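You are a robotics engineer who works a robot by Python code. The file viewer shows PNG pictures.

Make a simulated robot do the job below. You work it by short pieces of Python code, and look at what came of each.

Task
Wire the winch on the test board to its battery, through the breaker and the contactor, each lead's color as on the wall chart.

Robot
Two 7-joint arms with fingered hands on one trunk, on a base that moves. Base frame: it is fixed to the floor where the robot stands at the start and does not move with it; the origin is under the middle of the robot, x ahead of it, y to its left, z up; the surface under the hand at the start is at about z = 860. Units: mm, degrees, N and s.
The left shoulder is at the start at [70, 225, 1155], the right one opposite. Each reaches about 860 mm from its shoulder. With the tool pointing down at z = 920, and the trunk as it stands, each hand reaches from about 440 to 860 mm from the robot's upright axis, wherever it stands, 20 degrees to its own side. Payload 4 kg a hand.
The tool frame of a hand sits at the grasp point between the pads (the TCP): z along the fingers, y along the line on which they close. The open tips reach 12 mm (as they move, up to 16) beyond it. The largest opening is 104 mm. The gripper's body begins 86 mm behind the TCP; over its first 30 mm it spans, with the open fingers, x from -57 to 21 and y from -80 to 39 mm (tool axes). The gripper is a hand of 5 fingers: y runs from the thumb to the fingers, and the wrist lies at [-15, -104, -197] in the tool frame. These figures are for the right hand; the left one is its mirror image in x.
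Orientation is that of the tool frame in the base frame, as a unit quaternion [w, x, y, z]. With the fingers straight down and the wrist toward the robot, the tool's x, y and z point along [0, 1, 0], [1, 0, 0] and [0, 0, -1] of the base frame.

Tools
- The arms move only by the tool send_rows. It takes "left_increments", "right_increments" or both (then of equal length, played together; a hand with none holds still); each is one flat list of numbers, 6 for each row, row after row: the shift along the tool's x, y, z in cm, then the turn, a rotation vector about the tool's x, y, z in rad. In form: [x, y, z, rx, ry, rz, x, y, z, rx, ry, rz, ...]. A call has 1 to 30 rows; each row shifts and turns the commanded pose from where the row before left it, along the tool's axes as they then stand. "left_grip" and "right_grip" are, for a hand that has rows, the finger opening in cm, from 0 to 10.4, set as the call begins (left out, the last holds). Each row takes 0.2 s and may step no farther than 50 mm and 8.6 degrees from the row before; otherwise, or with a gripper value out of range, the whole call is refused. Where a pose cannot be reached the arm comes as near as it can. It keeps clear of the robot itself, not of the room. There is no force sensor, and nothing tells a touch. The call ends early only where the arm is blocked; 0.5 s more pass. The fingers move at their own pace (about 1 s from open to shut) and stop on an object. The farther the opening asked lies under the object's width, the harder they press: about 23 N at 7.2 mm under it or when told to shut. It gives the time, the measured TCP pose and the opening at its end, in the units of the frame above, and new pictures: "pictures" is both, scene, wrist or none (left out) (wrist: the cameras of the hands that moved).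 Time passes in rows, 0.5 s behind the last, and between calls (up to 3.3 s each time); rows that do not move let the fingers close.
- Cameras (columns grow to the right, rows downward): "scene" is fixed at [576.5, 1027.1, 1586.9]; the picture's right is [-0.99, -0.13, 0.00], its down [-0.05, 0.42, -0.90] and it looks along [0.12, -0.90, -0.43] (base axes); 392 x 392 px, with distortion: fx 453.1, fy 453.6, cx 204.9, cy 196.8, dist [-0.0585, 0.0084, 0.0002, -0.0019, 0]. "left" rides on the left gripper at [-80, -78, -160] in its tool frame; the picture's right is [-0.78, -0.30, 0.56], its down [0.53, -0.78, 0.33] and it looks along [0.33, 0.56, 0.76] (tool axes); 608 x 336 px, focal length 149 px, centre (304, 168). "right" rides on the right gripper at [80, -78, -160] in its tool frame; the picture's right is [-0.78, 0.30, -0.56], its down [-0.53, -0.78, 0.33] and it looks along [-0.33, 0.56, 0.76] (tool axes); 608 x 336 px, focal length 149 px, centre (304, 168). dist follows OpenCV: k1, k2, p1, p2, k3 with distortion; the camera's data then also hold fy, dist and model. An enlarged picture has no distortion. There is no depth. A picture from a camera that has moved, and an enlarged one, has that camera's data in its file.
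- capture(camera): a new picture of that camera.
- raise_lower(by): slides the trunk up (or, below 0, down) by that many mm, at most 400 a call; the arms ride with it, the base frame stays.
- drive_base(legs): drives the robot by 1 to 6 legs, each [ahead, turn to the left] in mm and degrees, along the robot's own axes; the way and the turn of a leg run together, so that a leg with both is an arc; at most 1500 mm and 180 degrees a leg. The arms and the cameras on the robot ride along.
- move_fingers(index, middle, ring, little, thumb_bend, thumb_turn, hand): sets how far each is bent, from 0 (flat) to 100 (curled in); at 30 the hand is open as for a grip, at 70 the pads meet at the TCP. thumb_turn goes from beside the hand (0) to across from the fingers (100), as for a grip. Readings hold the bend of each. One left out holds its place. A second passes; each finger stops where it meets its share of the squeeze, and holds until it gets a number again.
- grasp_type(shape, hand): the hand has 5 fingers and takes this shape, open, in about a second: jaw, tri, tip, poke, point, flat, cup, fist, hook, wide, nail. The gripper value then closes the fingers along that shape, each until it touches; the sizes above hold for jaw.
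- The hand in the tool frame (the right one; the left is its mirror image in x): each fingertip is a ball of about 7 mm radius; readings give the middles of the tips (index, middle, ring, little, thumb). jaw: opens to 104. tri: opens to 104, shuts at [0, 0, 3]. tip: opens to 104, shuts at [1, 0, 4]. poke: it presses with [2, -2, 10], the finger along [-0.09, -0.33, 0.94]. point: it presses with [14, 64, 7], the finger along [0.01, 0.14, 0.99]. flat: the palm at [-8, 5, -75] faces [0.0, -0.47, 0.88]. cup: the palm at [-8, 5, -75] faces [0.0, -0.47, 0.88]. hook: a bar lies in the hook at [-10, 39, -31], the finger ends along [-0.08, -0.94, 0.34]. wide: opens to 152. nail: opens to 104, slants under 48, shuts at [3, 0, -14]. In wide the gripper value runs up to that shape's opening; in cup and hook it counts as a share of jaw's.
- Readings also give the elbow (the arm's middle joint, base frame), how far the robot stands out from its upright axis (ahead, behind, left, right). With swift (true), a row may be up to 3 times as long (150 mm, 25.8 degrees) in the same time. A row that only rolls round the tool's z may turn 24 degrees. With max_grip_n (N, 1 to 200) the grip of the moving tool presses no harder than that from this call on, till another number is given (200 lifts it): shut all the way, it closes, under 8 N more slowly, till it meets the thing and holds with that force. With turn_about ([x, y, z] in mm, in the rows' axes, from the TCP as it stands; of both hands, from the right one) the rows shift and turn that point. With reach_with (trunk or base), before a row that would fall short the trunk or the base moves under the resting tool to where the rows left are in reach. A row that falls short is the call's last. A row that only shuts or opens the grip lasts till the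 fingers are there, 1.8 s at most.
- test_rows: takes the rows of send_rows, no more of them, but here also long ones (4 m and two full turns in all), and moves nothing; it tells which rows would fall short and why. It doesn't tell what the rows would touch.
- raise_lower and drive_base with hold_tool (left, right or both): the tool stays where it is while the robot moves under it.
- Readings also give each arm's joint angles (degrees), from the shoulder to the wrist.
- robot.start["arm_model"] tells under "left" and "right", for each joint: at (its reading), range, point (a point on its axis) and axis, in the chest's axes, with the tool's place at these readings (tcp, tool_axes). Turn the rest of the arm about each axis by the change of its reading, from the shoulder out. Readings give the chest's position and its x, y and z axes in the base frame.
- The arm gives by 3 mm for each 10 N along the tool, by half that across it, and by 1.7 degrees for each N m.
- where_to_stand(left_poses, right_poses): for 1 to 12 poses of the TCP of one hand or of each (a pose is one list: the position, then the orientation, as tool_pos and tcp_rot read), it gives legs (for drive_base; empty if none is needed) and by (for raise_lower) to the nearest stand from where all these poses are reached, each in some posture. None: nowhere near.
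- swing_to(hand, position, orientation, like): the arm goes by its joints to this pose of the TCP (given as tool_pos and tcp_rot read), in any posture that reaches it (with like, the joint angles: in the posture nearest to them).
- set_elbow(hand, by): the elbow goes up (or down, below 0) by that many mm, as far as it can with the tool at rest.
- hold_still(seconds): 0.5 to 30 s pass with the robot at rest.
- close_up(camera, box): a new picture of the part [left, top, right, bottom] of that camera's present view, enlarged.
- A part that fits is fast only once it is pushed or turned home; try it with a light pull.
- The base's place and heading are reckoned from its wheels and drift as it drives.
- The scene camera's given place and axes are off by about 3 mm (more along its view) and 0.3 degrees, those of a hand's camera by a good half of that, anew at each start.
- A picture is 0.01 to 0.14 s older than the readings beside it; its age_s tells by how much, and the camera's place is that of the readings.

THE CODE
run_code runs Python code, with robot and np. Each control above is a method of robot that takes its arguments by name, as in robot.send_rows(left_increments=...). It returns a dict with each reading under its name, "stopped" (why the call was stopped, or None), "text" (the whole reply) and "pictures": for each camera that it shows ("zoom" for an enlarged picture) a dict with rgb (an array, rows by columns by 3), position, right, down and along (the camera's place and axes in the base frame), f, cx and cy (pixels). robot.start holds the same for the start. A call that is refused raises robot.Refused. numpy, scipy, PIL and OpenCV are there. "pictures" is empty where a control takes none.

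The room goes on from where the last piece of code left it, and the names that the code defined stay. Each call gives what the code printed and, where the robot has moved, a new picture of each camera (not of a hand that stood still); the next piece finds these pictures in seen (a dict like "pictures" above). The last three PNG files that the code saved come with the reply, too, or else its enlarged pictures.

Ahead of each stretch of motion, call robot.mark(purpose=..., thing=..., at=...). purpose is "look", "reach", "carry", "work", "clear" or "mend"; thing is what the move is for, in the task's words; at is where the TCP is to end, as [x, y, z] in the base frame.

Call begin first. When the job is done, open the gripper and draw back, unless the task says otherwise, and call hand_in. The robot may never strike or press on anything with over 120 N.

Request:
begin()

```text
The code runs in /workdir/runs/start0.
t: 0.0
left_tool_pos: [585.8, 171.0, 1218.9]
left_tcp_rot: [0.0, 0.708, 0.706, 0.0]
left_opening: 103.9
left_shape: jaw
left_bend: [30.0, 30.0, 30.0, 30.0, 30.0, 97.0]
left_fingertips: [[-6.7, 58.0, 3.0], [10.9, 58.8, 4.6], [27.9, 59.3, -0.1], [42.5, 57.0, -18.8], [0.1, -59.5, 1.9]]
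left_joint angles: [99.6, 31.6, -55.0, 87.7, 65.0, -107.3, 45.1]
left_elbow: [352.9, 382.9, 1214.3]
right_tool_pos: [495.1, -308.3, 1208.6]
right_tcp_rot: [0.0, 0.707, 0.707, 0.0]
right_opening: 103.8
right_shape: jaw
right_bend: [30.0, 30.0, 30.0, 30.0, 30.0, 97.0]
right_fingertips: [[5.9, 57.9, 3.7], [-10.9, 59.4, 3.7], [-28.3, 59.2, -0.4], [-43.0, 56.8, -18.5], [0.1, -58.4, 1.6]]
right_joint angles: [90.2, 54.7, -39.3, 105.5, -105.8, 113.0, -141.7]
right_elbow: [270.2, -486.4, 1170.9]
trunk travel left (down, up): [-650.0, 290.0]
robot x, y, heading: [-1.0, 1.1, 0.1]
stands out: [663.0, 270.0, 465.0, 568.0]
chest position: [0.4, 0.4, 1153.6]
chest axes: [[1.0, 0.0, -0.0002], [0.0, 1.0, 0.0001], [0.0002, -0.0001, 1.0]]
at 0 s; pictures: scene, right, left
```

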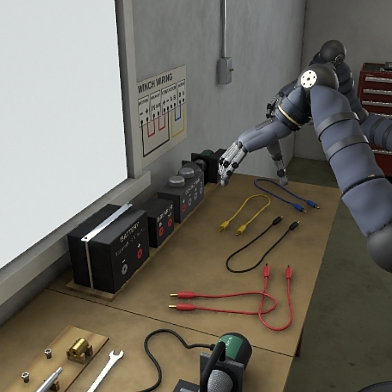

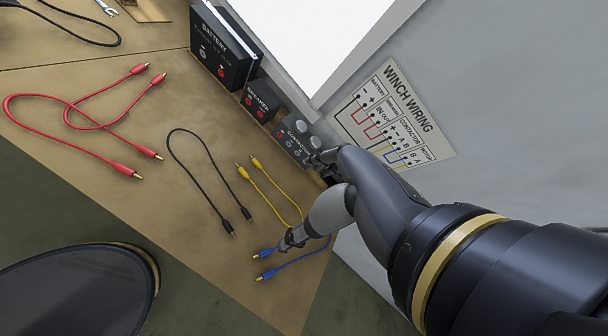

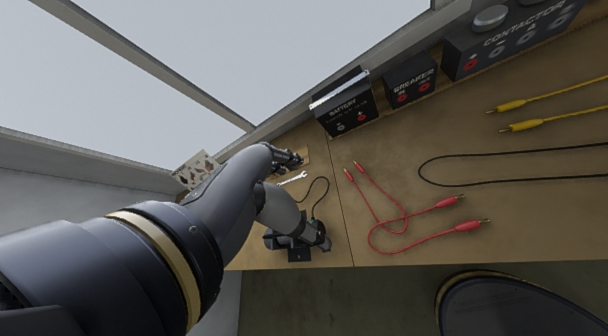

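```python
import numpy as np, cv2
from PIL import Image
print(robot.start.keys())
for k,v in robot.start['pictures'].items():
    print(k,{a:b for a,b in v.items() if a!='rgb'})
print(robot.start['arm_model'])
def save(pic,name):
    Image.fromarray(pic['rgb']).save(name)
r=robot.close_up(camera='right',box=[320,50,470,200]); save(r['pictures']['zoom'],'a.png'); print(r['text']); print({a:b for a,b in r['pictures']['zoom'].items() if a!='rgb'}, r['pictures']['zoom']['rgb'].shape)
r=robot.close_up(camera='scene',box=[120,60,210,170]); save(r['pictures']['zoom'],'b.png')
r=robot.close_up(camera='scene',box=[60,130,240,310]); save(r['pictures']['zoom'],'c.png')
```

```text
dict_keys(['stopped', 'text', 't', 'left_tool_pos', 'left_tcp_rot', 'left_opening', 'left_shape', 'left_bend', 'left_fingertips', 'left_joint angles', 'left_elbow', 'right_tool_pos', 'right_tcp_rot', 'right_opening', 'right_shape', 'right_bend', 'right_fingertips', 'right_joint angles', 'right_elbow', 'trunk travel left (down, up)', 'robot x, y, heading', 'stands out', 'chest position', 'chest axes', 'pictures', 'arm_model'])
scene {'position': array([ 576.5, 1027.1, 1586.9]), 'right': array([-0.9918, -0.1275,  0.    ]), 'down': array([-0.0544,  0.4232, -0.9044]), 'along': array([ 0.1153, -0.897 , -0.4267]), 'f': 453.1, 'cx': 204.9, 'cy': 196.8, 'fy': 453.6, 'dist': array([-0.0585,  0.0084,  0.0002, -0.0019,  0.    ]), 'model': 'radial', 'age_s': 0.108}
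right {'position': array([ 416.3, -228.2, 1370.3]), 'right': array([ 0.2955, -0.7752,  0.5584]), 'down': array([-0.7775, -0.5347, -0.331 ]), 'along': array([ 0.5551, -0.3364, -0.7607]), 'f': 148.9, 'cx': 304.0, 'cy': 168.0, 'age_s': 0.097}
left {'position': array([ 510.5,   91.8, 1378.5]), 'right': array([-0.2954, -0.7764, -0.5566]), 'down': array([-0.7772,  0.5341, -0.3328]), 'along': array([ 0.5558,  0.3342, -0.7612]), 'f': 148.9, 'cx': 304.0, 'cy': 168.0, 'age_s': 0.097}
{'left': {'at': [99.64, 31.63, -54.98, 87.71, 65.02, -107.25, 45.07], 'range': [[-66.0, 170.0], [-23.0, 147.0], [-147.0, 147.0], [2.0, 144.0], [-164.0, 164.0], [-115.0, 115.0], [-172.0, 172.0]], 'point': [[69.8, 155.1, 0.1], [69.8, 225.1, 0.1], [152.9, 277.0, 14.2], [353.3, 384.2, 59.9], [405.6, 328.2, 126.1], [481.6, 185.8, 261.6], [514.7, 185.8, 217.7]], 'axis': [[0.0, -1.0, 0.0001], [-0.1677, 0.0001, 0.9858], [-0.8394, -0.5245, -0.1427], [0.434, -0.4887, -0.7568], [-0.3604, 0.6758, -0.643], [-0.5651, -0.7066, -0.4258], [-0.6018, 0.0, 0.7986]], 'slides': [False, False, False, False, False, False, False], 'tcp': [586.0, 170.7, 64.4], 'tool_axes': [[-0.0004, 1.0, -0.0003], [1.0, 0.0004, 0.0], [0.0, -0.0003, -1.0]]}, 'right': {'at': [90.18, 54.74, -39.3, 105.51, -105.82, 113.0, -141.71], 'range': [[-66.0, 170.0], [-23.0, 147.0], [-147.0, 147.0], [2.0, 144.0], [-164.0, 164.0], [-115.0, 115.0], [-172.0, 172.0]], 'point': [[69.8, -154.9, 0.1], [69.8, -224.9, 0.1], [126.9, -305.8, 0.3], [270.5, -487.1, 16.3], [318.3, -444.3, 94.5], [390.3, -324.0, 251.9], [423.4, -324.0, 208.0]], 'axis': [[0.0, -1.0, 0.0001], [0.0034, -0.0001, -1.0], [0.5772, -0.8166, 0.002], [-0.634, -0.4466, 0.6313], [0.3416, 0.5707, 0.7468], [-0.4947, 0.7848, -0.3734], [0.6021, -0.0004, -0.7984]], 'slides': [False, False, False, False,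 False, False, False], 'tcp': [494.8, -309.1, 54.7], 'tool_axes': [[0.0001, 1.0, -0.0004], [1.0, -0.0001, 0.0004], [0.0004, -0.0004, -1.0]]}}
2.24 times; it has an f, cx and cy of its own
{'position': array([ 416.3, -228.2, 1370.3]), 'right': array([ 0.2955, -0.7752,  0.5584]), 'down': array([-0.7775, -0.5347, -0.331 ]), 'along': array([ 0.5551, -0.3364, -0.7607]), 'f': 333.6, 'cx': 100.2, 'cy': 264.3, 'age_s': 0.097} (336, 608, 3)
at 0 s; pictures: a.png, b.png, c.png
```

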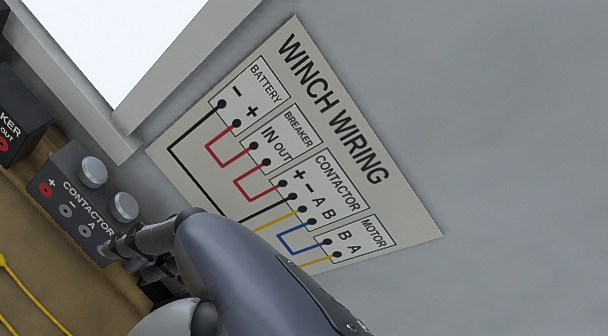

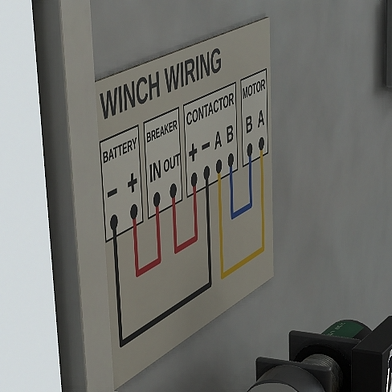

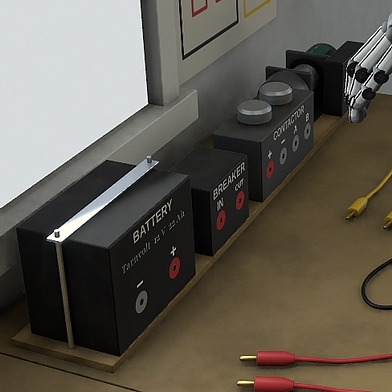

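```python
Z={}
def zoom(cam,box,name):
    r=robot.close_up(camera=cam,box=box); p=r['pictures']['zoom']; Z[name]=p; save(p,name+'.png'); return p
zoom('scene',[105,215,175,285],'s1')
zoom('scene',[160,145,230,215],'s2')
zoom('left',[310,0,608,165],'l1')
```

```text
at 0 s; pictures: s1.png, s2.png, l1.png
```

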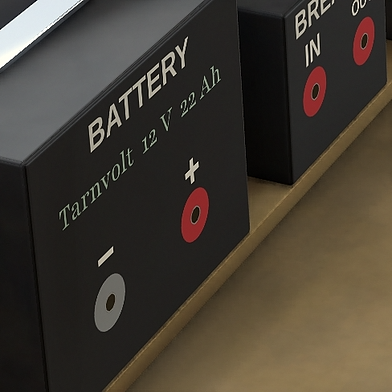

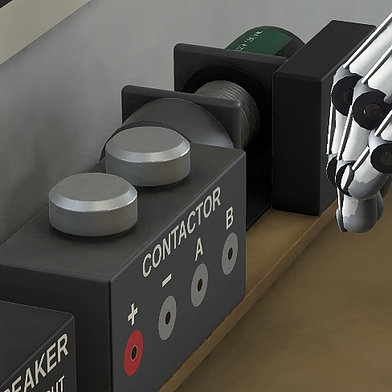

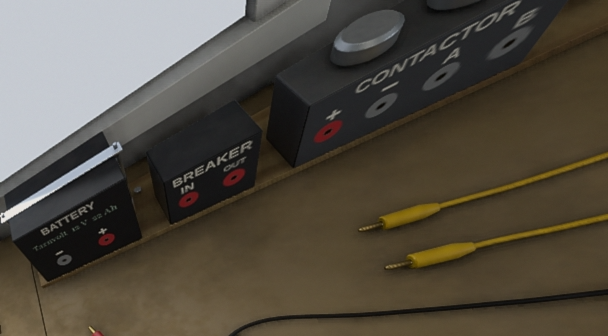

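```python
def ray(p,u,v):
    if 'dist' in p and p.get('dist') is not None:
        K=np.array([[p['f'],0,p['cx']],[0,p.get('fy',p['f']),p['cy']],[0,0,1]])
        x,y=cv2.undistortPoints(np.array([[[u,v]]],float),K,np.array(p['dist']))[0,0]
    else:
        x=(u-p['cx'])/p['f']; y=(v-p['cy'])/p.get('fy',p['f'])
    d=p['along']+x*p['right']+y*p['down']
    return np.array(p['position'],float),d/np.linalg.norm(d)
def proj(p,X):
    d=np.array(X,float)-p['position']
    x=d@p['right']/(d@p['along']); y=d@p['down']/(d@p['along'])
    if 'dist' in p and p.get('dist') is not None:
        k1,k2,p1,p2,k3=p['dist']; r2=x*x+y*y; s=1+k1*r2+k2*r2*r2
        x,y=x*s+2*p1*x*y+p2*(r2+2*x*x), y*s+p1*(r2+2*y*y)+2*p2*x*y
    return np.array([p['cx']+p['f']*x,p['cy']+p.get('fy',p['f'])*y])
def onz(p,u,v,z):
    o,d=ray(p,u,v); return o+d*(z-o[2])/d[2]
def tri(obs):
    A=np.zeros((3,3));b=np.zeros(3);rs=[]
    for p,u,v in obs:
        o,d=ray(p,u,v);M=np.eye(3)-np.outer(d,d);A+=M;b+=M@o;rs.append((o,M))
    X=np.linalg.solve(A,b)
    return X,[float(np.linalg.norm(M@(X-o))) for o,M in rs]
np.set_printoptions(precision=1,suppress=True)
zoom('right',[185,20,320,150],'r1')
zoom('right',[100,55,220,190],'r2')
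zoom('right',[210,145,330,290],'r3')
for n in ['s1','s2','l1','r1']: print(n,Z[n]['f'],Z[n]['cx'],Z[n]['cy'])
```

```text
s1 2526.6 558.8 -101.6
s2 2532.8 251.1 289.9
l1 303.3 -11.1 342.1
r1 384.9 437.1 382.5
at 0 s; pictures: r1.png, r2.png, r3.png
```

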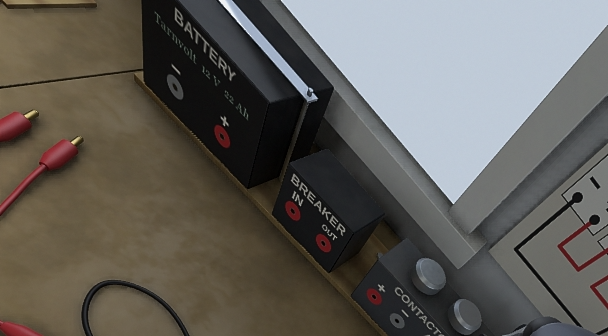

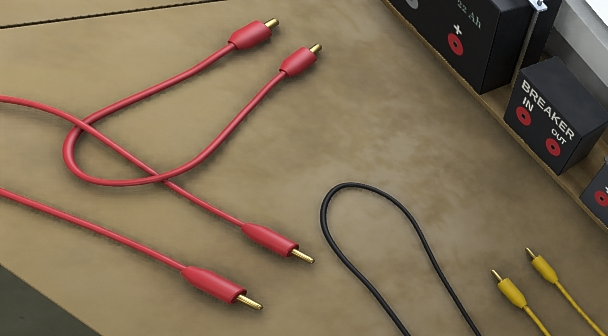

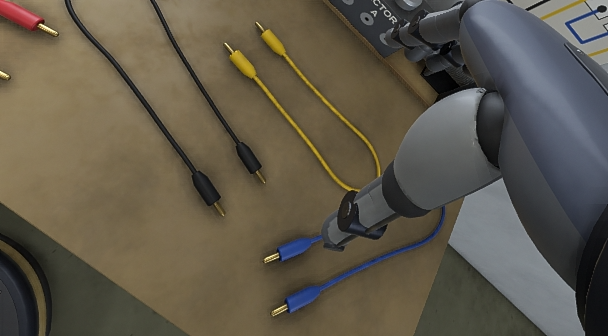

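```python
S0=robot.start['pictures']
soc={}
soc['bat-']=tri([(Z['s1'],110,303),(Z['l1'],64,260),(Z['r1'],176,87)])
soc['bat+']=tri([(Z['s1'],195,214.5),(Z['l1'],106.5,240),(Z['r1'],222.5,137)])
soc['in']=tri([(Z['s1'],315,91),(Z['l1'],188.5,199.5),(Z['r1'],292.5,210)])
soc['out']=tri([(Z['s1'],364,41),(Z['l1'],234,177),(Z['r1'],323.5,243)])
soc['c+']=tri([(Z['s2'],133.5,352.5),(Z['l1'],328,132),(Z['r1'],374.5,296.5)])
soc['c-']=tri([(Z['s2'],167.5,318),(Z['l1'],381,105),(Z['r1'],397.5,320.5)])
soc['cA']=tri([(Z['s2'],199.5,285),(Z['l1'],441,76),(Z['r3'],367,18)])
soc['cB']=tri([(Z['s2'],230,254),(Z['l1'],509,43)])
for k,v in soc.items(): print(k,v[0],np.round(v[1],1))
def ortho(p,z,xr=(300,900),yr=(-750,450),s=1.0):
    xs=np.arange(xr[1],xr[0],-1/s); ys=np.arange(yr[1],yr[0],-1/s)
    X,Y=np.meshgrid(xs,ys,indexing='ij')
    D=np.stack([X,Y,np.full_like(X,z)],-1)-p['position']
    zc=D@p['along']; x=D@p['right']/zc; y=D@p['down']/zc
    if p.get('dist') is not None:
        k1,k2,p1,p2,k3=p['dist']; r2=x*x+y*y; sc=1+k1*r2+k2*r2*r2
        x,y=x*sc+2*p1*x*y+p2*(r2+2*x*x), y*sc+p1*(r2+2*y*y)+2*p2*x*y
    u=p['cx']+p['f']*x; v=p['cy']+p.get('fy',p['f'])*y
    u[zc<0]=-10
    return cv2.remap(p['rgb'],u.astype('float32'),v.astype('float32'),cv2.INTER_CUBIC)
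for c in ['scene','left','right']:
    Image.fromarray(ortho(S0[c],865)).save('o_'+c+'.png')
```

```text
bat- [907.3  85.  915.7] [3.  5.3 4.3]
bat+ [887.2   7.4 915.7] [3.8 5.8 4.5]
in [ 855.2 -117.2  917.5] [3.5 5.7 3.9]
out [ 840.9 -176.   917.1] [3.7 6.  4.1]
c+ [ 815.2 -277.6  917.1] [4.2 6.8 4. ]
c- [ 803.3 -325.9  917.7] [4.  6.8 3.9]
cA [ 790.8 -372.9  918.7] [3.9 6.5 3.5]
cB [ 772.8 -397.9  932.8] [0.2 0.2]
at 0 s; pictures: o_scene.png, o_left.png, o_right.png
```

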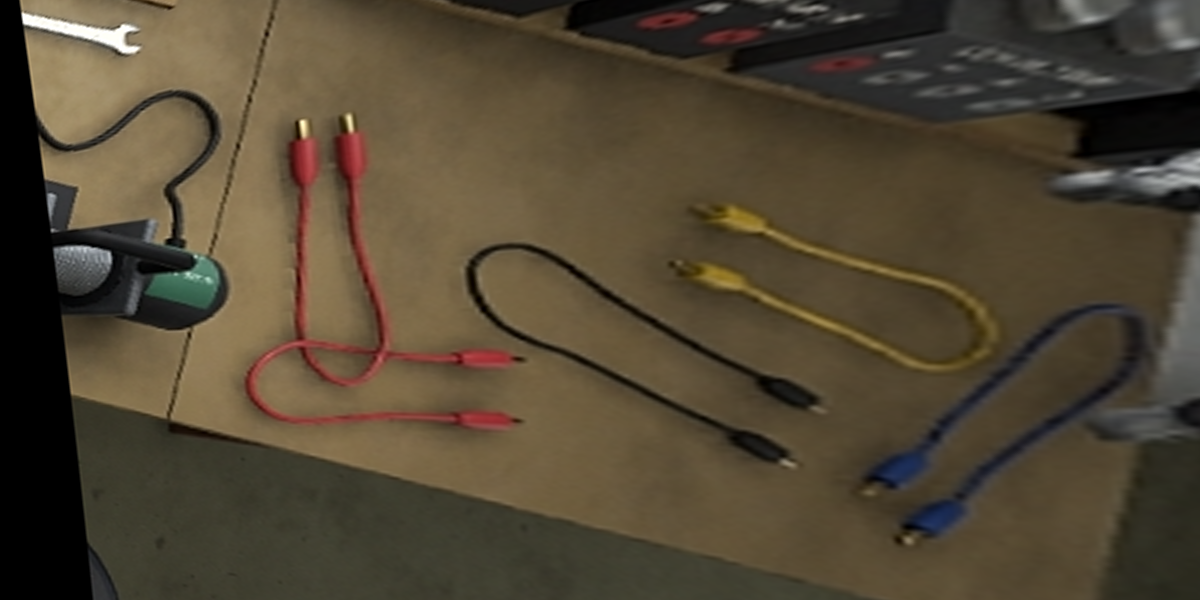

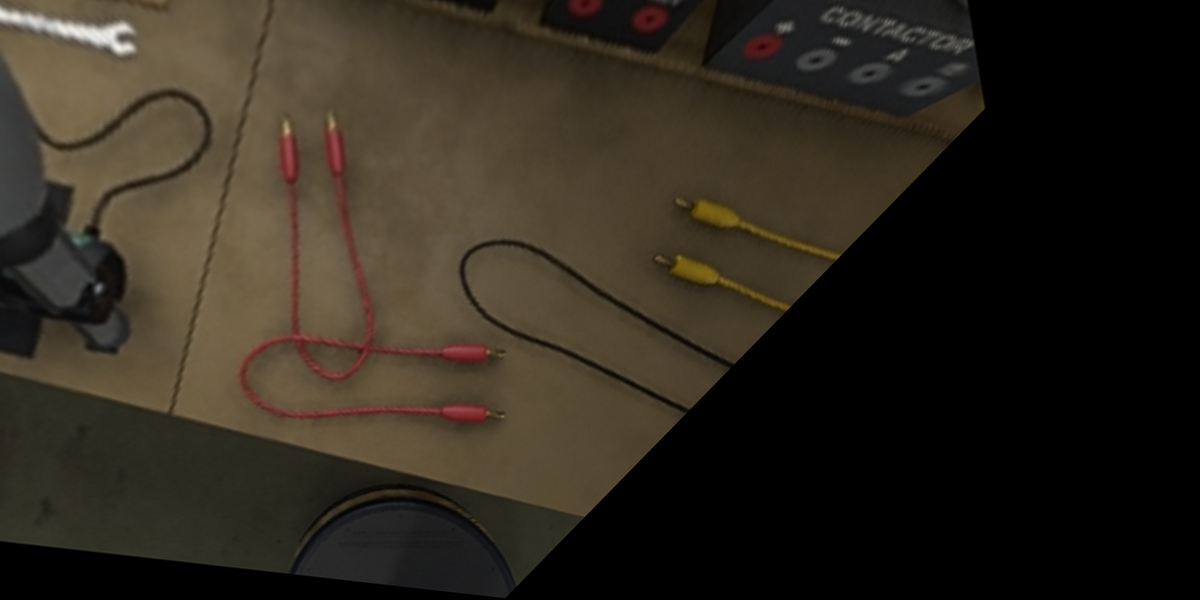

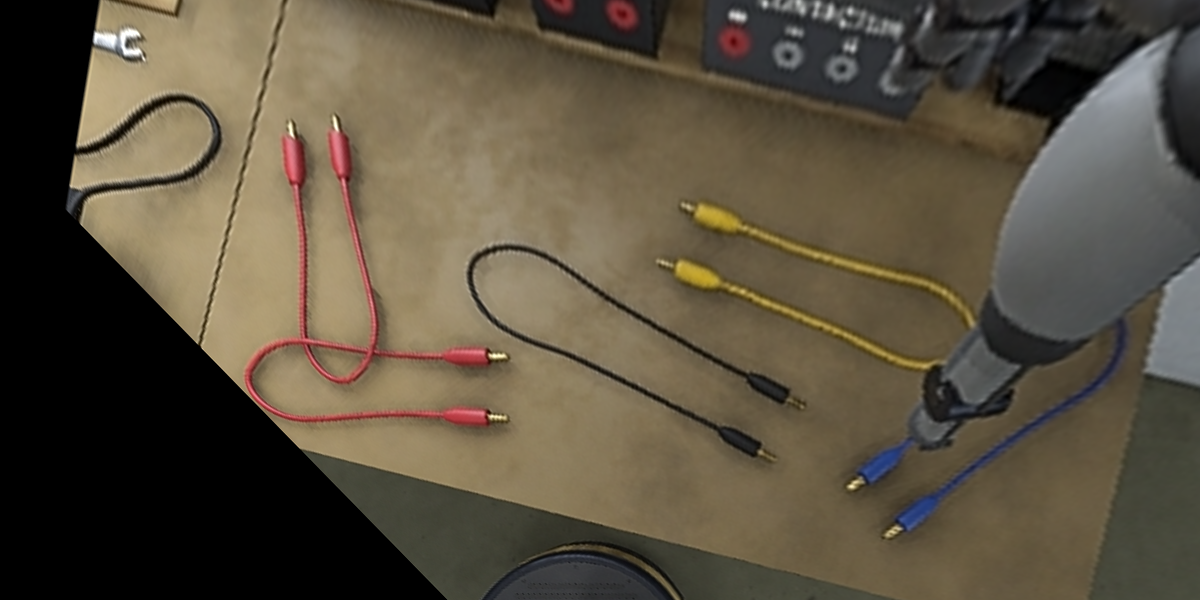

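```python
def zoom_at(cam,X,name,base=None,k=6.0):
    p=(base or CUR)[cam]; u,v=proj(p,X); H,W=p['rgb'].shape[:2]
    w,h=W/k/2,H/k/2
    u=min(max(u,w),W-w); v=min(max(v,h),H-h)
    box=[int(round(u-w)),int(round(v-h)),0,0]; box[2]=min(W,box[0]+int(np.ceil(2*w))); box[3]=min(H,box[1]+int(np.ceil(2*h)))
    r=robot.close_up(camera=cam,box=box); q=r['pictures']['zoom']; Z[name]=q; return q
CUR=dict(S0)
for c in ['right','left','scene']:
    q=zoom_at(c,[515,-20,867],'p_'+c); print(c,q['f'],q['cx'],q['cy'])
    save(q,'p_'+c+'.png')
```

```text
right 887.8 1299.5 221.6
left 887.8 -625.9 -100.2
scene 2657.0 -223.7 -258.6
at 0 s; pictures: p_right.png, p_left.png, p_scene.png
```

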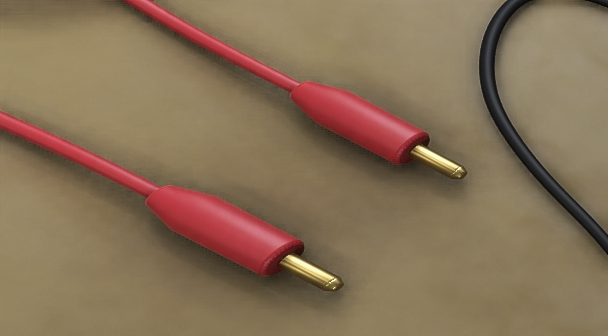

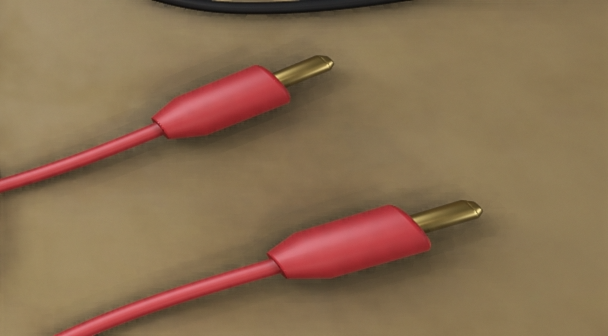

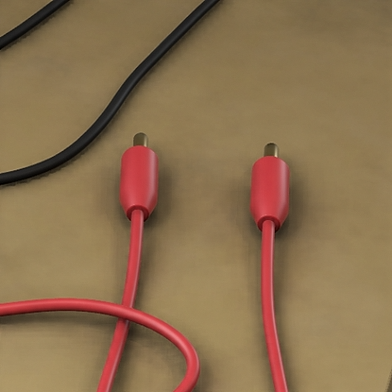

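```python
R_,L_,S_=Z['p_right'],Z['p_left'],Z['p_scene']
for nm,o in dict(tipA=[(R_,465,175),(L_,333,62)],rearA=[(R_,296,92),(L_,158,127)],tipB=[(R_,341,286),(L_,481,209)],rearB=[(R_,153,198),(L_,275,263)]).items():
    X,e=tri(o); print(nm,X,e, proj(S_,X))
# widths
print('dia scene', 38/2657*((np.array([545,-15,867])-S_['position'])@S_['along']))
im=ortho(R_,867,xr=(465,565),yr=(-75,25),s=8); Image.fromarray(im).save('a.png')
im=ortho(L_,867,xr=(465,565),yr=(-75,25),s=8); Image.fromarray(im).save('b.png')
q=zoom_at('right',[545,115,865],'x'); save(q,'c.png')
```

```text
tipA [545.3 -57.6 855.7] [0.044071529242028076, 0.044071529242216155] [127.1 164.2]
rearA [546.4   8.3 855.1] [1.7898089586943782, 1.789808958694119] [123.5 246.3]
tipB [482.9 -57.1 856.1] [0.017919997298497848, 0.017919997298496644] [258.5 173.6]
rearB [486.2   8.3 855.8] [2.2073176594468347, 2.2073176594468085] [256.  255.1]
dia scene 17.710160722619495
at 0 s; pictures: a.png, b.png, c.png
```

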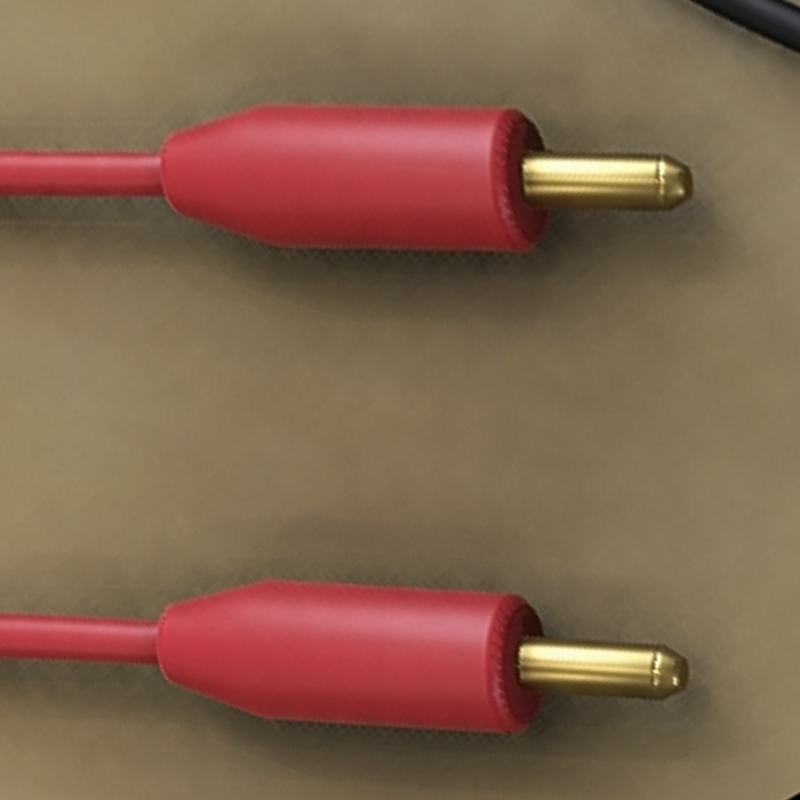

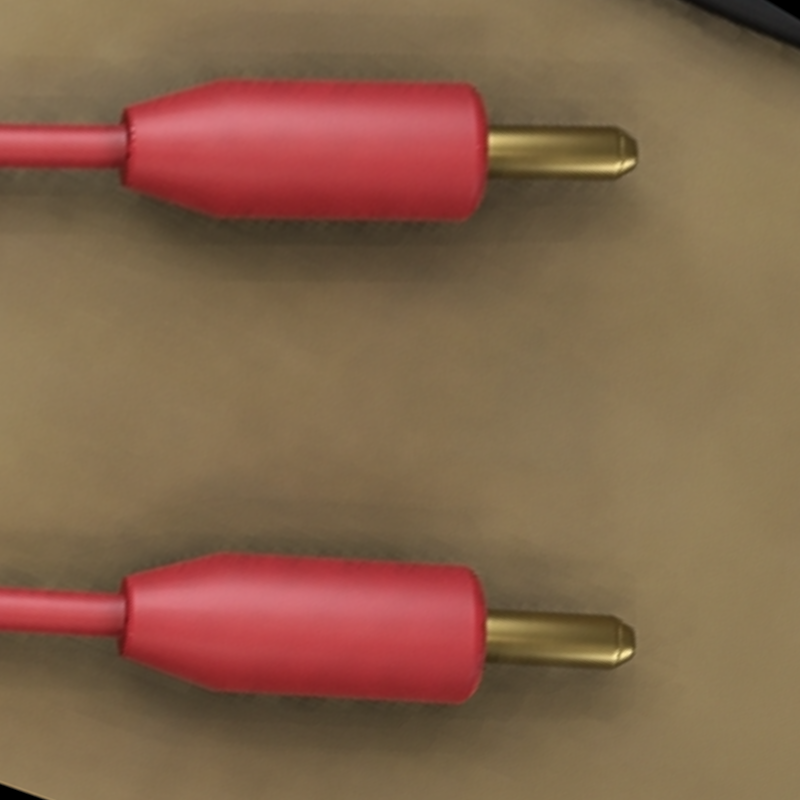

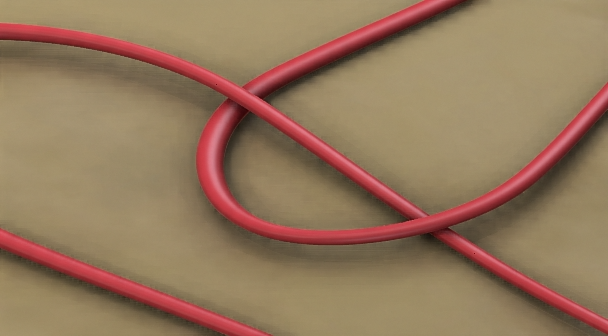

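```python
im=ortho(S0['right'],200,xr=(-100,500),yr=(-400,400),s=1); Image.fromarray(im).save('a.png')
im2=ortho(S0['left'],200,xr=(-100,500),yr=(-400,400),s=1); 
Image.fromarray(np.hstack([im,im2])).save('a.png')
q=zoom('scene',[240,100,392,392],'b')
q=zoom('scene',[170,90,330,250],'c')
n_=np.array([0.969,-0.247,0]);t_=np.array([0.247,0.969,0])
def onplane(p,u,v,nv,d0):
    o,d=ray(p,u,v); return o+d*(d0-o@nv)/(d@nv)
for nm,(p,u,v) in dict(bat_tl=(Z['s1'],25,165),cont_tl=(Z['s2'],108,280),cont_tr=(Z['s2'],245,152),cont_br=(Z['s2'],245,296),mot_tl=(Z['s2'],321,80),mot_bl=(Z['s2'],318,215),mot_tr=(Z['s2'],376,27),brk_bl=(Z['s1'],290,184)).items():
    X=onplane(p,u,v,n_,858); print(nm,X,X@t_)
```

```text
bat_tl [ 920.5  137.4 1024.1] 360.4685430108166
cont_tl [ 822.  -248.8  981.2] -38.04349682224063
cont_tr [ 770.4 -451.2  980.2] -246.952683191813
cont_br [ 770.5 -451.   879.2] -246.67300057306122
mot_tl [ 735.9 -586.6  980.2] -386.6111117853634
mot_bl [ 736.6 -584.   881. ] -383.94011341452443
mot_tr [ 707.7 -697.5  980.9] -501.07055569037215
brk_bl [863.  -88.1 881. ] 127.79921901290521
at 0 s; pictures: a.png, b.png, c.png
```

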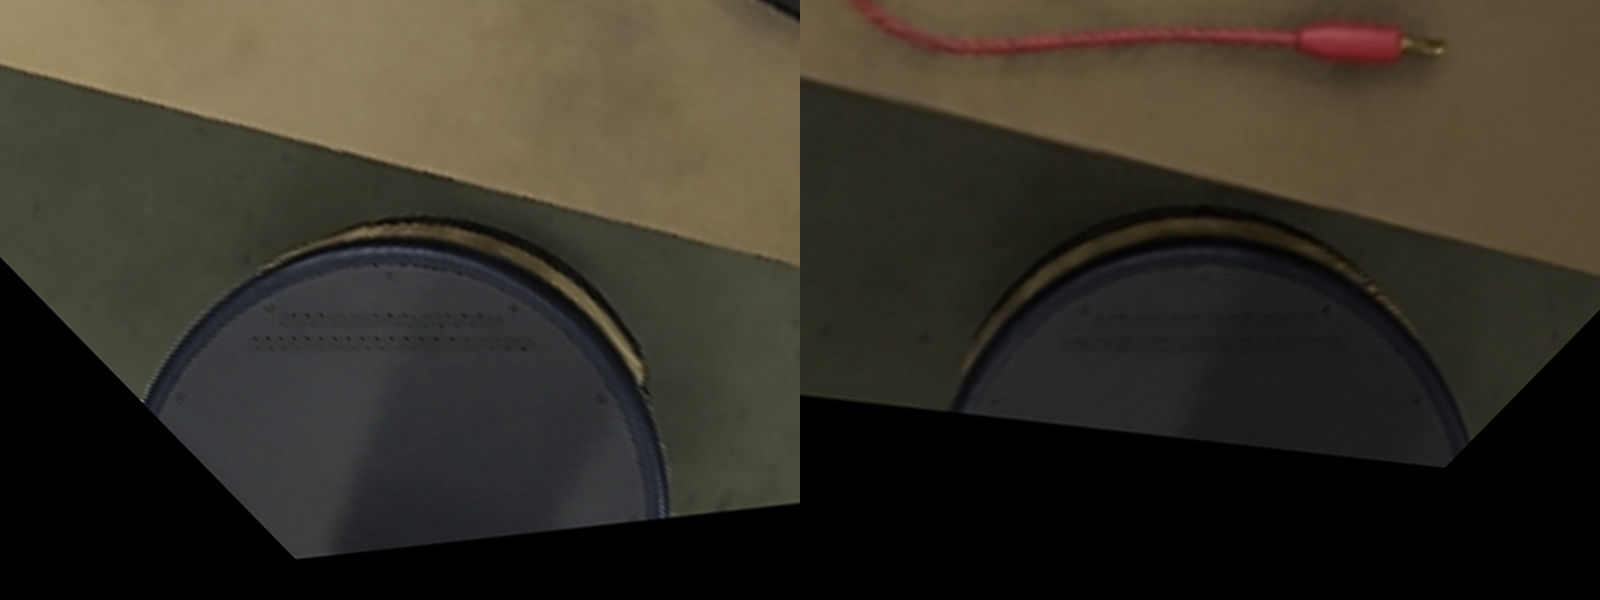

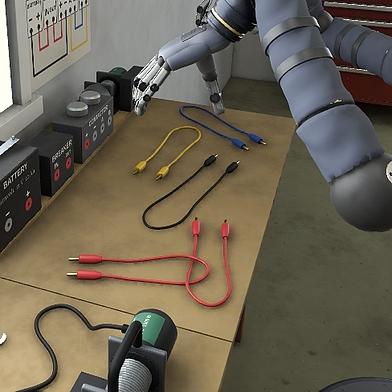

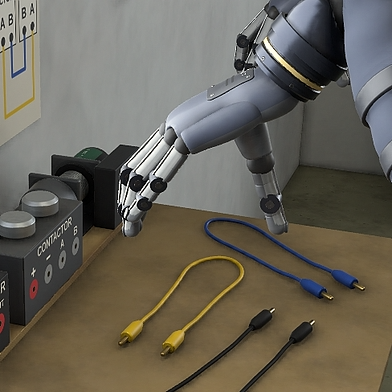

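```python
from scipy.spatial.transform import Rotation as Rot
from scipy.optimize import least_squares
AM=robot.start['arm_model']
def q2R(q): return Rot.from_quat([q[1],q[2],q[3],q[0]]).as_matrix()
def R2q(R):
    q=Rot.from_matrix(R).as_quat(); return [float(q[3]),float(q[0]),float(q[1]),float(q[2])]
def rotm(ax,a):
    ax=np.array(ax,float);ax/=np.linalg.norm(ax);K=np.array([[0,-ax[2],ax[1]],[ax[2],0,-ax[0]],[-ax[1],ax[0],0]])
    return np.eye(3)+np.sin(a)*K+(1-np.cos(a))*K@K
def fk(h,q):
    m=AM[h];R=np.eye(3);p=np.zeros(3);pts=[]
    for i in range(7):
        Ri=rotm(m['axis'][i],np.radians(q[i]-m['at'][i]));c=np.array(m['point'][i])
        pts.append(R@c+p)
        p=R@(c-Ri@c)+p;R=R@Ri
    return R@np.array(m['tcp'])+p,R@np.array(m['tool_axes']).T,pts
def Rz(a): return rotm([0,0,1],np.radians(a))
def toolR(h,head,tilt=0,roll=0):
    # pin points along heading `head`; tilt: hand leans back from pin; roll about the pin
    d=np.array([np.cos(np.radians(head)),np.sin(np.radians(head)),0]);s=1 if h=='right' else -1
    x=s*d;z=np.array([0,0,-1.]);y=np.cross(z,x);R=np.stack([x,y,z],1)
    lat=np.cross([0,0,1],d)
    R=rotm(lat,-np.radians(tilt))@R
    return rotm(d,np.radians(roll))@R
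def ik(h,P,R,base,q0=None,w0=0.02):
    bx,by,bh,cz=base;Rb=Rz(bh);Pc=Rb.T@(np.array(P)-[bx,by,cz]);Rc=Rb.T@R
    lo,hi=np.array(AM[h]['range']).T;mid=(lo+hi)/2
    q0=np.array(AM[h]['at']) if q0 is None else np.array(q0)
    def f(q):
        p,r,_=fk(h,q)
        return np.r_[p-Pc,300*Rot.from_matrix(r@Rc.T).as_rotvec(),2*((q-mid)/(hi-mid))**3]
    s=least_squares(f,np.clip(q0,lo+1,hi-1),bounds=(lo,hi),max_nfev=60)
    e=f(s.x); return s.x,np.linalg.norm(e[:6]),np.min(np.minimum(s.x-lo,hi-s.x))
def nt(n,t,z): return n*n_+t*t_+np.array([0,0,z])
print(toolR('right',90),toolR('right',-14,15)@[-15,-104,-197],toolR('left',-14,15)@[15,-104,-197])
def evalst(h,base,poses):
    q=None
    for nm,P,hd,tl in poses:
        q,e,m=ik(h,P,toolR(h,hd,tl),base,q)
        el=Rz(base[2])@fk(h,q)[2][3]+[base[0],base[1],base[3]]
        print('  ',nm,np.round(q),'err %.1f margin %.0f'%(e,m),'elbow',np.round(el))
tl=8
PR=[('Y1',[683,-265,866],72,tl),('mA',nt(838,-470,917),-14.3,tl),('Y2',[627,-245,866],72,tl),('cA',nt(838,-166,917),-14.3,tl),('B1',[432,-430,866],140,tl),('mB',nt(838,-415,917),-14.3,tl),('B2',[385,-465,866],140,tl),('cB',nt(838,-216,917),-14.3,tl)]
for n0,t0,ph,cz in [(110,-60,34,1250),(110,-60,45,1300),(110,-100,45,1350)]:
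    b=nt(n0,t0,0);print(n0,t0,ph,cz);evalst('right',(b[0],b[1],ph-14.3,cz),PR)
```

```text
[[ 0.  1.  0.]
 [ 1. -0.  0.]
 [ 0.  0. -1.]] [-38.4 116.8 186.4] [-88.7 -85.1 186.4]
110 -60 34 1250
   Y1 [  50.   71.  -79.  113. -154.   64.  -78.] err 0.0 margin 10 elbow [ 431. -527. 1171.]
   mA [  58.   83.  -80.   71. -124.   79.  -56.] err 0.0 margin 36 elbow [ 391. -563. 1222.]
   Y2 [  47.   71.  -81.  123. -160.   71.  -71.] err 0.0 margin 4 elbow [ 425. -530. 1168.]
   cA [  87.   50. -112.   72. -110.   95.  -28.] err 0.0 margin 20 elbow [ 526. -426. 1231.]
   B1 [   8.  113.  -82.  118. -138.  -24. -154.] err 0.0 margin 18 elbow [ 327. -571. 1360.]
   mB [ -64.  147.  -34.   93.   75.  -16. -172.] err 73.5 margin 0 elbow [ 532. -367. 1356.]
   B2 [  12.  115.  -96.  116. -139.  -32. -160.] err 0.0 margin 12 elbow [ 311. -573. 1367.]
   cB [ -63.  147.    2.   97.   83.  -53. -172.] err 88.7 margin 0 elbow [ 534. -356. 1359.]
110 -60 45 1300
   Y1 [  11.   80.  -52.  113. -163.   57.  -67.] err 0.0 margin 1 elbow [ 454. -506. 1229.]
   mA [  -1.   95.  -48.   69. -108.   58.  -47.] err 0.0 margin 52 elbow [ 447. -520. 1312.]
   Y2 [  69.   80. -117.  121. -164.   63.  -52.] err 15.5 margin 0 elbow [ 489. -485. 1264.]
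   cA [  74.   67. -102.   77. -116.   91.  -25.] err 0.0 margin 24 elbow [ 539. -425. 1255.]
   B1 [  24.  107. -114.  110. -123.  -35. -172.] err 0.0 margin 0 elbow [ 396. -539. 1370.]
   mB [ -66.  134.  -40.   90.   76.  -13. -172.] err 54.0 margin 0 elbow [ 571. -348. 1376.]
   B2 [  38.  110. -134.  106. -129.  -40. -172.] err 0.1 margin 0 elbow [ 367. -551. 1369.]
   cB [ -66.  145.  -15.   96.   89.  -36. -172.] err 64.7 margin 0 elbow [ 582. -281. 1391.]
110 -100 45 1350
   Y1 [  77.   65. -132.  103. -164.   53.  -42.] err 4.9 margin 0 elbow [ 531. -461. 1303.]
   mA [  24.   86.  -68.   67. -117.   63.  -43.] err 0.0 margin 47 elbow [ 445. -551. 1313.]
   Y2 [  85.   57. -147.  112. -164.   61.  -28.] err 13.7 margin 0 elbow [ 556. -419. 1318.]
   cA [  69.   57. -103.   68. -114.   87.  -23.] err 0.0 margin 28 elbow [ 549. -417. 1277.]
   B1 [  66.  104. -147.  107. -126.  -23. -172.] err 0.8 margin 0 elbow [ 361. -595. 1363.]
   mB [  82.   77. -147.   84.   48.  -59. -172.] err 105.8 margin 0 elbow [ 491. -513. 1322.]
   B2 [  58.  105. -147.  105. -129.  -31. -172.] err 11.8 margin 0 elbow [ 358. -596. 1376.]
   cB [  92.   57. -147.   87.   69.  -70. -172.] err 77.0 margin 0 elbow [ 558. -417. 1340.]
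at 0 s; pictures: none, as the robot has not moved
```

```python
from scipy.spatial.transform import Slerp
def evalpath(h,base,poses,q=None):
    P0=None
    for nm,P,hd,tl in poses:
        worst=99;we=0
        if P0 is not None:
            for s in np.linspace(0,1,7)[1:-1]:
                Pm=(1-s)*np.array(P0)+s*np.array(P)+[0,0,60*np.sin(np.pi*s)]
                q,e,m=ik(h,Pm,toolR(h,(1-s)*h0+s*hd,tl),base,q);worst=min(worst,m);we=max(we,e)
        q,e,m=ik(h,P,toolR(h,hd,tl),base,q);P0=P;h0=hd
        el=Rz(base[2])@fk(h,q)[2][3]+[base[0],base[1],base[3]]
        print('  ',nm,np.round(q),'err %.1f margin %.0f (path %.1f %.0f)'%(e,m,we,worst),'elbow',np.round(el))
for b in [(110,0,0,1154),(110,0,0,1230),(112,10,10,1250)]:
    print(b);evalpath('right',b,PR)
poses=[list(map(float,P))+R2q(toolR('right',hd,tl)) for nm,P,hd,tl in PR]
print(robot.where_to_stand(right_poses=poses)['text'])
```

```text
(110, 0, 0, 1154)
   Y1 [  76.   59.  -90.  109. -136.   64.  -98.] err 0.0 margin 28 (path 0.0 99) elbow [ 362. -497. 1109.]
   mA [  91.   56. -102.   49. -120.   81.  -75.] err 0.0 margin 34 (path 0.0 31) elbow [ 380. -488. 1153.]
   Y2 [  73.   62.  -88.  121. -141.   70.  -91.] err 0.0 margin 23 (path 0.0 25) elbow [ 343. -508. 1104.]
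   cA [  97.   29. -115.   58. -106.   95.  -45.] err 0.0 margin 20 (path 0.0 22) elbow [ 476. -370. 1182.]
   B1 [ -24.  132.  -41.  112. -149.  -40. -132.] err 0.0 margin 15 (path 0.0 13) elbow [ 281. -478. 1341.]
   mB [-66. 139.  20.  56. -82.  65. -63.] err 0.1 margin 0 (path 0.0 11) elbow [ 419. -437. 1240.]
   B2 [ -20.  131.  -53.  110. -149.  -46. -138.] err 0.0 margin 15 (path 0.0 11) elbow [ 262. -483. 1343.]
   cB [-66. 147.  36.  71. -89.  78. -42.] err 26.9 margin 0 (path 0.0 11) elbow [ 445. -395. 1255.]
(110, 0, 0, 1230)
   Y1 [  65.   56.  -89.  103. -145.   58.  -94.] err 0.0 margin 19 (path 0.0 99) elbow [ 363. -487. 1146.]
   mA [  81.   53. -100.   43. -120.   73.  -72.] err 0.0 margin 41 (path 0.0 23) elbow [ 391. -477. 1193.]
   Y2 [  60.   59.  -87.  115. -152.   65.  -88.] err 0.0 margin 12 (path 0.0 19) elbow [ 342. -498. 1139.]
   cA [  87.   27. -111.   54. -111.   91.  -43.] err 0.0 margin 24 (path 0.0 20) elbow [ 481. -361. 1209.]
   B1 [ -38.  123.  -31.  106. -147.  -34. -138.] err 0.0 margin 17 (path 0.0 25) elbow [ 298. -508. 1352.]
   mB [  83.   52. -103.   51. -121.   78.  -64.] err 0.0 margin 37 (path 0.0 24) elbow [ 398. -472. 1198.]
   B2 [ -32.  121.  -44.  105. -148.  -40. -143.] err 0.0 margin 16 (path 0.0 24) elbow [ 274. -516. 1355.]
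   cB [  87.   34. -110.   57. -113.   89.  -45.] err 0.0 margin 26 (path 0.0 25) elbow [ 463. -394. 1210.]
(112, 10, 10, 1250)
   Y1 [  45.   70.  -72.  109. -150.   56.  -92.] err 0.0 margin 14 (path 0.0 99) elbow [ 367. -483. 1164.]
   mA [  72.   70.  -93.   50. -122.   71.  -70.] err 0.0 margin 42 (path 0.0 19) elbow [ 396. -476. 1209.]
   Y2 [  34.   73.  -65.  120. -158.   62.  -85.] err 0.0 margin 6 (path 0.0 14) elbow [ 344. -492. 1160.]
   cA [  86.   46. -110.   67. -114.   91.  -38.] err 0.0 margin 24 (path 0.0 14) elbow [ 495. -380. 1225.]
   B1 [ -22.  115.  -56.  104. -144.  -38. -147.] err 0.0 margin 20 (path 0.0 22) elbow [ 329. -492. 1359.]
   mB [  75.   69.  -95.   59. -123.   76.  -62.] err 0.0 margin 39 (path 0.0 28) elbow [ 402. -473. 1212.]
   B2 [ -16.  114.  -69.  101. -144.  -45. -152.] err 0.0 margin 20 (path 0.0 26) elbow [ 312. -498. 1358.]
   cB [  84.   53. -107.   68. -117.   89.  -41.] err 0.0 margin 26 (path 0.0 23) elbow [ 474. -409. 1223.]
legs: [[225.0, 0.0]]
by: 0.0
at 0 s; pictures: scene
```

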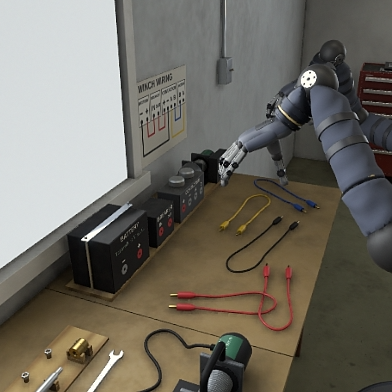

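```python
for (nm,P,hd,tl),p in zip(PR,poses):
    r=robot.where_to_stand(right_poses=[p]); print(nm,r.get('legs'),r.get('by'))
# poses as they'd be seen from a base 110 ahead
for sub in [range(8),[0,1,2,3],[4,5,6,7],[1],[3]]:
    r=robot.where_to_stand(right_poses=[[poses[i][0]-110]+poses[i][1:] for i in sub]); print(list(sub),r.get('legs'),r.get('by'))
```

```text
Y1 [] 0.0
mA [[0.0, -45.0], [212.1, 0.0], [0.0, 45.0]] 0.0
Y2 [] 0.0
cA [[225.0, 0.0]] 0.0
B1 [] 0.0
mB [[0.0, -26.6], [167.7, 0.0], [0.0, 26.6]] 0.0
B2 [] 0.0
cB [[225.0, 0.0]] 0.0
[0, 1, 2, 3, 4, 5, 6, 7] [[0.0, -45.0], [106.1, 0.0], [0.0, 45.0]] 0.0
[0, 1, 2, 3] [[0.0, -45.0], [106.1, 0.0], [0.0, 45.0]] 0.0
[4, 5, 6, 7] [[75.0, 0.0]] 0.0
[1] [[0.0, -45.0], [106.1, 0.0], [0.0, 45.0]] 0.0
[3] [[75.0, 0.0]] 0.0
at 0 s; pictures: scene
```

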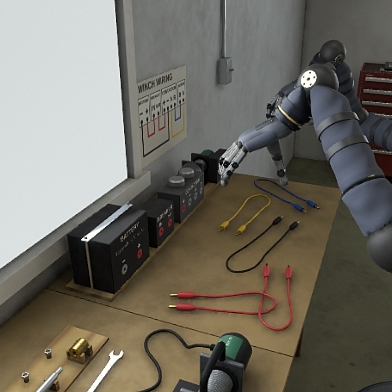

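```python
ST={k:v for k,v in robot.start.items()}
def pose(h): return np.array(ST[h+'_tool_pos'],float),q2R(ST[h+'_tcp_rot'])
def inc(P0,R0,P1,R1):
    return list(R0.T@(np.array(P1)-P0)/10)+list(Rot.from_matrix(R0.T@R1).as_rotvec())
def test(h,wps,base=(0,0,0,0)):
    P0,R0=pose(h);rows=[]
    Rb=Rz(base[2])
    for P,R in wps:
        P=Rb.T@(np.array(P,float)-[base[0],base[1],base[3]]);R=Rb.T@R
        rows+=inc(P0,R0,P,R);P0,R0=P,R
    r=robot.test_rows(**{h+'_increments':[float(x) for x in rows]});return r['text']
W=[(P,toolR('right',hd,tl)) for nm,P,hd,tl in PR]
for b in [(110,0,0,0),(112,10,10,0),(112,10,10,80)]:
    print(b);print(test('right',W[:4],b));print(test('right',W[3:],b))
```

```text
(110, 0, 0, 0)
every row is in reach
right fingertips at the last pose, as now bent (base frame): [[653.0, -426.0, 916.0], [636.0, -423.0, 913.0], [620.0, -419.0, 914.0], [603.0, -413.0, 931.0], [676.0, -311.0, 916.0]]
right hand would fall short: row 2, 3, 4, 5 (row 2: joint 7 at its end (1 is at the shoulder); short by 87.0 mm and 38.0 degrees; another posture of the arm reaches the last pose; with reach_with the robot looks for a place from which the rows are in reach)
right fingertips at the last pose, as now bent (base frame): [[640.0, -475.0, 916.0], [624.0, -472.0, 913.0], [607.0, -467.0, 914.0], [591.0, -461.0, 931.0], [663.0, -360.0, 916.0]]
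(112, 10, 10, 0)
every row is in reach
right fingertips at the last pose, as now bent (base frame): [[565.0, -543.0, 916.0], [550.0, -537.0, 913.0], [534.0, -530.0, 914.0], [519.0, -521.0, 931.0], [608.0, -434.0, 916.0]]
right hand would fall short: row 2, 3, 4, 5 (row 2: joint 7 at its end (1 is at the shoulder); short by 98.0 mm and 43.0 degrees; another posture of the arm reaches the last pose; with reach_with the robot looks for a place from which the rows are in reach)
right fingertips at the last pose, as now bent (base frame): [[545.0, -588.0, 916.0], [529.0, -582.0, 913.0], [513.0, -575.0, 914.0], [498.0, -566.0, 931.0], [587.0, -479.0, 916.0]]
(112, 10, 10, 80)
every row is in reach
right fingertips at the last pose, as now bent (base frame): [[565.0, -543.0, 836.0], [550.0, -537.0, 833.0], [534.0, -530.0, 834.0], [519.0, -521.0, 851.0], [608.0, -434.0, 836.0]]
every row is in reach
right fingertips at the last pose, as now bent (base frame): [[545.0, -588.0, 836.0], [529.0, -582.0, 833.0], [513.0, -575.0, 834.0], [498.0, -566.0, 851.0], [587.0, -479.0, 836.0]]
at 0 s; pictures: scene
```

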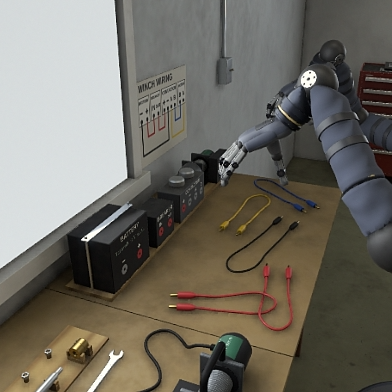

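```python
def ins(t,back=0): return nt(838-back,t,917)
PB=[('R2a',[545,-15,866],-90,tl),('c+',ins(-68),-14.3,tl),('R2b',[485,-15,866],-90,tl),('out',ins(37),-14.3,tl),('R1a',[750,112,866],5,tl),('in',ins(98),-14.3,tl),('R1b',[745,160,866],5,tl),('bat+',ins(226),-14.3,tl),('K2',[458,-290,866],-120,tl),('c-',ins(-117),-14.3,tl),('K1',[512,-318,866],-120,tl),('bat-',ins(306),-14.3,tl)]
for b in [(112,10,35,1254),(112,10,50,1254)]:
    print(b);evalpath('right',b,PB,q=[84,53,-107,68,-117,89,-41])
for b in [(112,10,-60,1254)]:
    print('left',b);evalpath('left',b,PB)
```

```text
(112, 10, 35, 1254)
   R2a [ 67.  58. -95. 102. -72.  83.  77.] err 0.0 margin 32 (path 0.0 99) elbow [ 596. -255. 1177.]
   c+ [  75.   77.  -98.   84. -116.   96.  -27.] err 0.0 margin 19 (path 0.0 8) elbow [ 555. -341. 1227.]
   R2b [ 61.  59. -92. 113. -77.  80.  86.] err 0.0 margin 31 (path 0.0 7) elbow [ 588. -265. 1164.]
   out [  85.   61. -110.   75. -108.   97.  -21.] err 0.0 margin 18 (path 0.0 10) elbow [ 603. -260. 1233.]
   R1a [  83.   23. -116.   64. -101.   95.  -12.] err 0.0 margin 20 (path 0.0 15) elbow [ 614.  -48. 1206.]
   in [  86.   50. -112.   66. -103.   97.  -20.] err 0.0 margin 18 (path 0.0 15) elbow [ 621. -204. 1233.]
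   R1b [  81.   14. -114.   52. -100.   96.  -15.] err 0.0 margin 19 (path 0.0 15) elbow [ 595.   -1. 1194.]
   bat+ [  81.   24. -109.   30. -101.   99.  -31.] err 0.0 margin 16 (path 0.0 14) elbow [ 614.  -54. 1201.]
   K2 [  5. 109. -70. 116. -50.  50.  45.] err 0.0 margin 28 (path 0.0 11) elbow [ 481. -395. 1343.]
   c- [-51. 117.   1.  86. -92.  69. -24.] err 0.0 margin 15 (path 0.0 26) elbow [ 572. -302. 1333.]
   K1 [  4. 106. -65. 103. -46.  59.  39.] err 0.0 margin 41 (path 0.0 24) elbow [ 486. -396. 1330.]
   bat- [  79.    8. -110.    7. -100.   97.  -38.] err 31.4 margin 5 (path 0.0 9) elbow [ 577.   28. 1184.]
(112, 10, 50, 1254)
   R2a [ 42.  80. -74. 112. -73.  78.  76.] err 0.0 margin 32 (path 0.0 99) elbow [ 611. -246. 1201.]
   c+ [-10. 107. -41.  90. -95.  70. -21.] err 0.0 margin 40 (path 0.1 25) elbow [ 593. -263. 1336.]
   R2b [-62. 122.   8. 123. -52.  41.  68.] err 0.0 margin 4 (path 0.0 22) elbow [ 649. -131. 1319.]
   out [-46. 113.  -3.  85. -87.  74. -17.] err 0.0 margin 20 (path 0.0 17) elbow [ 631. -194. 1329.]
   R1a [-66. 147.  15.  93. -75.  64.  -4.] err 43.2 margin 0 (path 0.1 0) elbow [ 633.    8. 1350.]
   in [-59. 123.   6.  79. -77.  73. -17.] err 0.0 margin 7 (path 4.8 0) elbow [ 647. -132. 1331.]
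   R1b [-66. 147.  20.  92. -75.  67.  -3.] err 66.2 margin 0 (path 23.1 0) elbow [ 632.    9. 1351.]
   bat+ [-66. 145.   0.  69. -52.  67. -22.] err 28.4 margin 0 (path 34.9 0) elbow [ 638.   -8. 1346.]
   K2 [ -9. 114. -88. 114. -11.  36.   3.] err 0.0 margin 30 (path 0.0 4) elbow [ 578. -266. 1367.]
   c- [ -3. 110. -54.  91. -94.  62. -24.] err 0.0 margin 37 (path 0.0 25) elbow [ 582. -271. 1351.]
   K1 [ -7. 112. -86. 102. -12.  47.   3.] err 0.0 margin 35 (path 0.0 28) elbow [ 578. -271. 1360.]
   bat- [  80.   36. -107.   30.  -99.  100.  -29.] err 0.0 margin 15 (path 0.0 7) elbow [ 641.   15. 1201.]
left (112, 10, -60, 1254)
   R2a [-28.  83. -38. 144.  -5. -86. 142.] err 15.3 margin 0 (path 0.0 99) elbow [ 618.  235. 1198.]
   c+ [  81.   37. -103.   52.   72. -101.  155.] err 0.0 margin 14 (path 6.8 0) elbow [ 635.  -84. 1208.]
   R2b [-54.  22.  -6. 144. -30. -76.  89.] err 33.9 margin 0 (path 30.5 0) elbow [ 327.  326. 1056.]
   out [ 54.  -7.  56.  71. -83. -90.  86.] err 0.0 margin 16 (path 36.7 0) elbow [ 456. -186. 1068.]
   R1a [ 55.  -6.  94. 104. -83. -66.  65.] err 0.0 margin 17 (path 0.0 13) elbow [ 466. -178. 1064.]
   in [ 52.  -5.  61.  78. -82. -86.  78.] err 0.0 margin 18 (path 0.0 15) elbow [ 464. -177. 1061.]
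   R1b [ 54.  -1.  98. 106. -78. -64.  57.] err 0.0 margin 22 (path 0.0 16) elbow [ 486. -161. 1057.]
   bat+ [ 55.   2.  75.  84. -81. -74.  62.] err 0.0 margin 25 (path 0.0 22) elbow [ 504. -160. 1070.]
   K2 [ -2.  10. -25. 125. -19. -92.  55.] err 0.0 margin 19 (path 0.0 10) elbow [388.  80. 927.]
   c- [ 67.  -7.  59.  36. -92. -94. 114.] err 0.0 margin 16 (path 0.0 7) elbow [ 475. -217. 1137.]
   K1 [  8.  19. -26. 118.  -7. -91.  61.] err 0.0 margin 24 (path 0.0 9) elbow [460.  59. 945.]
   bat- [ 56.  10.  82.  84. -78. -68.  53.] err 0.0 margin 33 (path 0.0 12) elbow [ 541. -133. 1077.]
at 0 s; pictures: none, as the robot has not moved
```

```python
SOC={k:v[0].copy() for k,v in soc.items()}
SOC['cB']=nt(858,-216,917);SOC['mB']=nt(858,-415,917);SOC['mA']=nt(858,-470,917)
def rect(p,C,e1,e2,half=20,s=8):
    a=(np.arange(int(2*half*s))+0.5)/s-half
    A,B=np.meshgrid(a,a)
    D=np.array(C)+A[...,None]*e1+B[...,None]*e2-p['position']
    zc=D@p['along'];x=D@p['right']/zc;y=D@p['down']/zc
    u=p['cx']+p['f']*x;v=p['cy']+p.get('fy',p['f'])*y
    return cv2.remap(p['rgb'],u.astype('float32'),v.astype('float32'),cv2.INTER_CUBIC)
ez=np.array([0,0,1.])
rows=[]
for c in ['right','left','scene']:
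    ims=[]
    for k in ['bat-','bat+','in','c+','c-']:
        q=zoom_at(c,SOC[k],'tmp'); ims.append(rect(q,SOC[k],-t_,-ez,half=25,s=5))
    rows.append(np.hstack(ims))
Image.fromarray(np.vstack(rows)).save('a.png')
print(q.keys())
```

```text
dict_keys(['position', 'right', 'down', 'along', 'f', 'cx', 'cy', 'age_s', 'rgb'])
at 0 s; pictures: a.png
```

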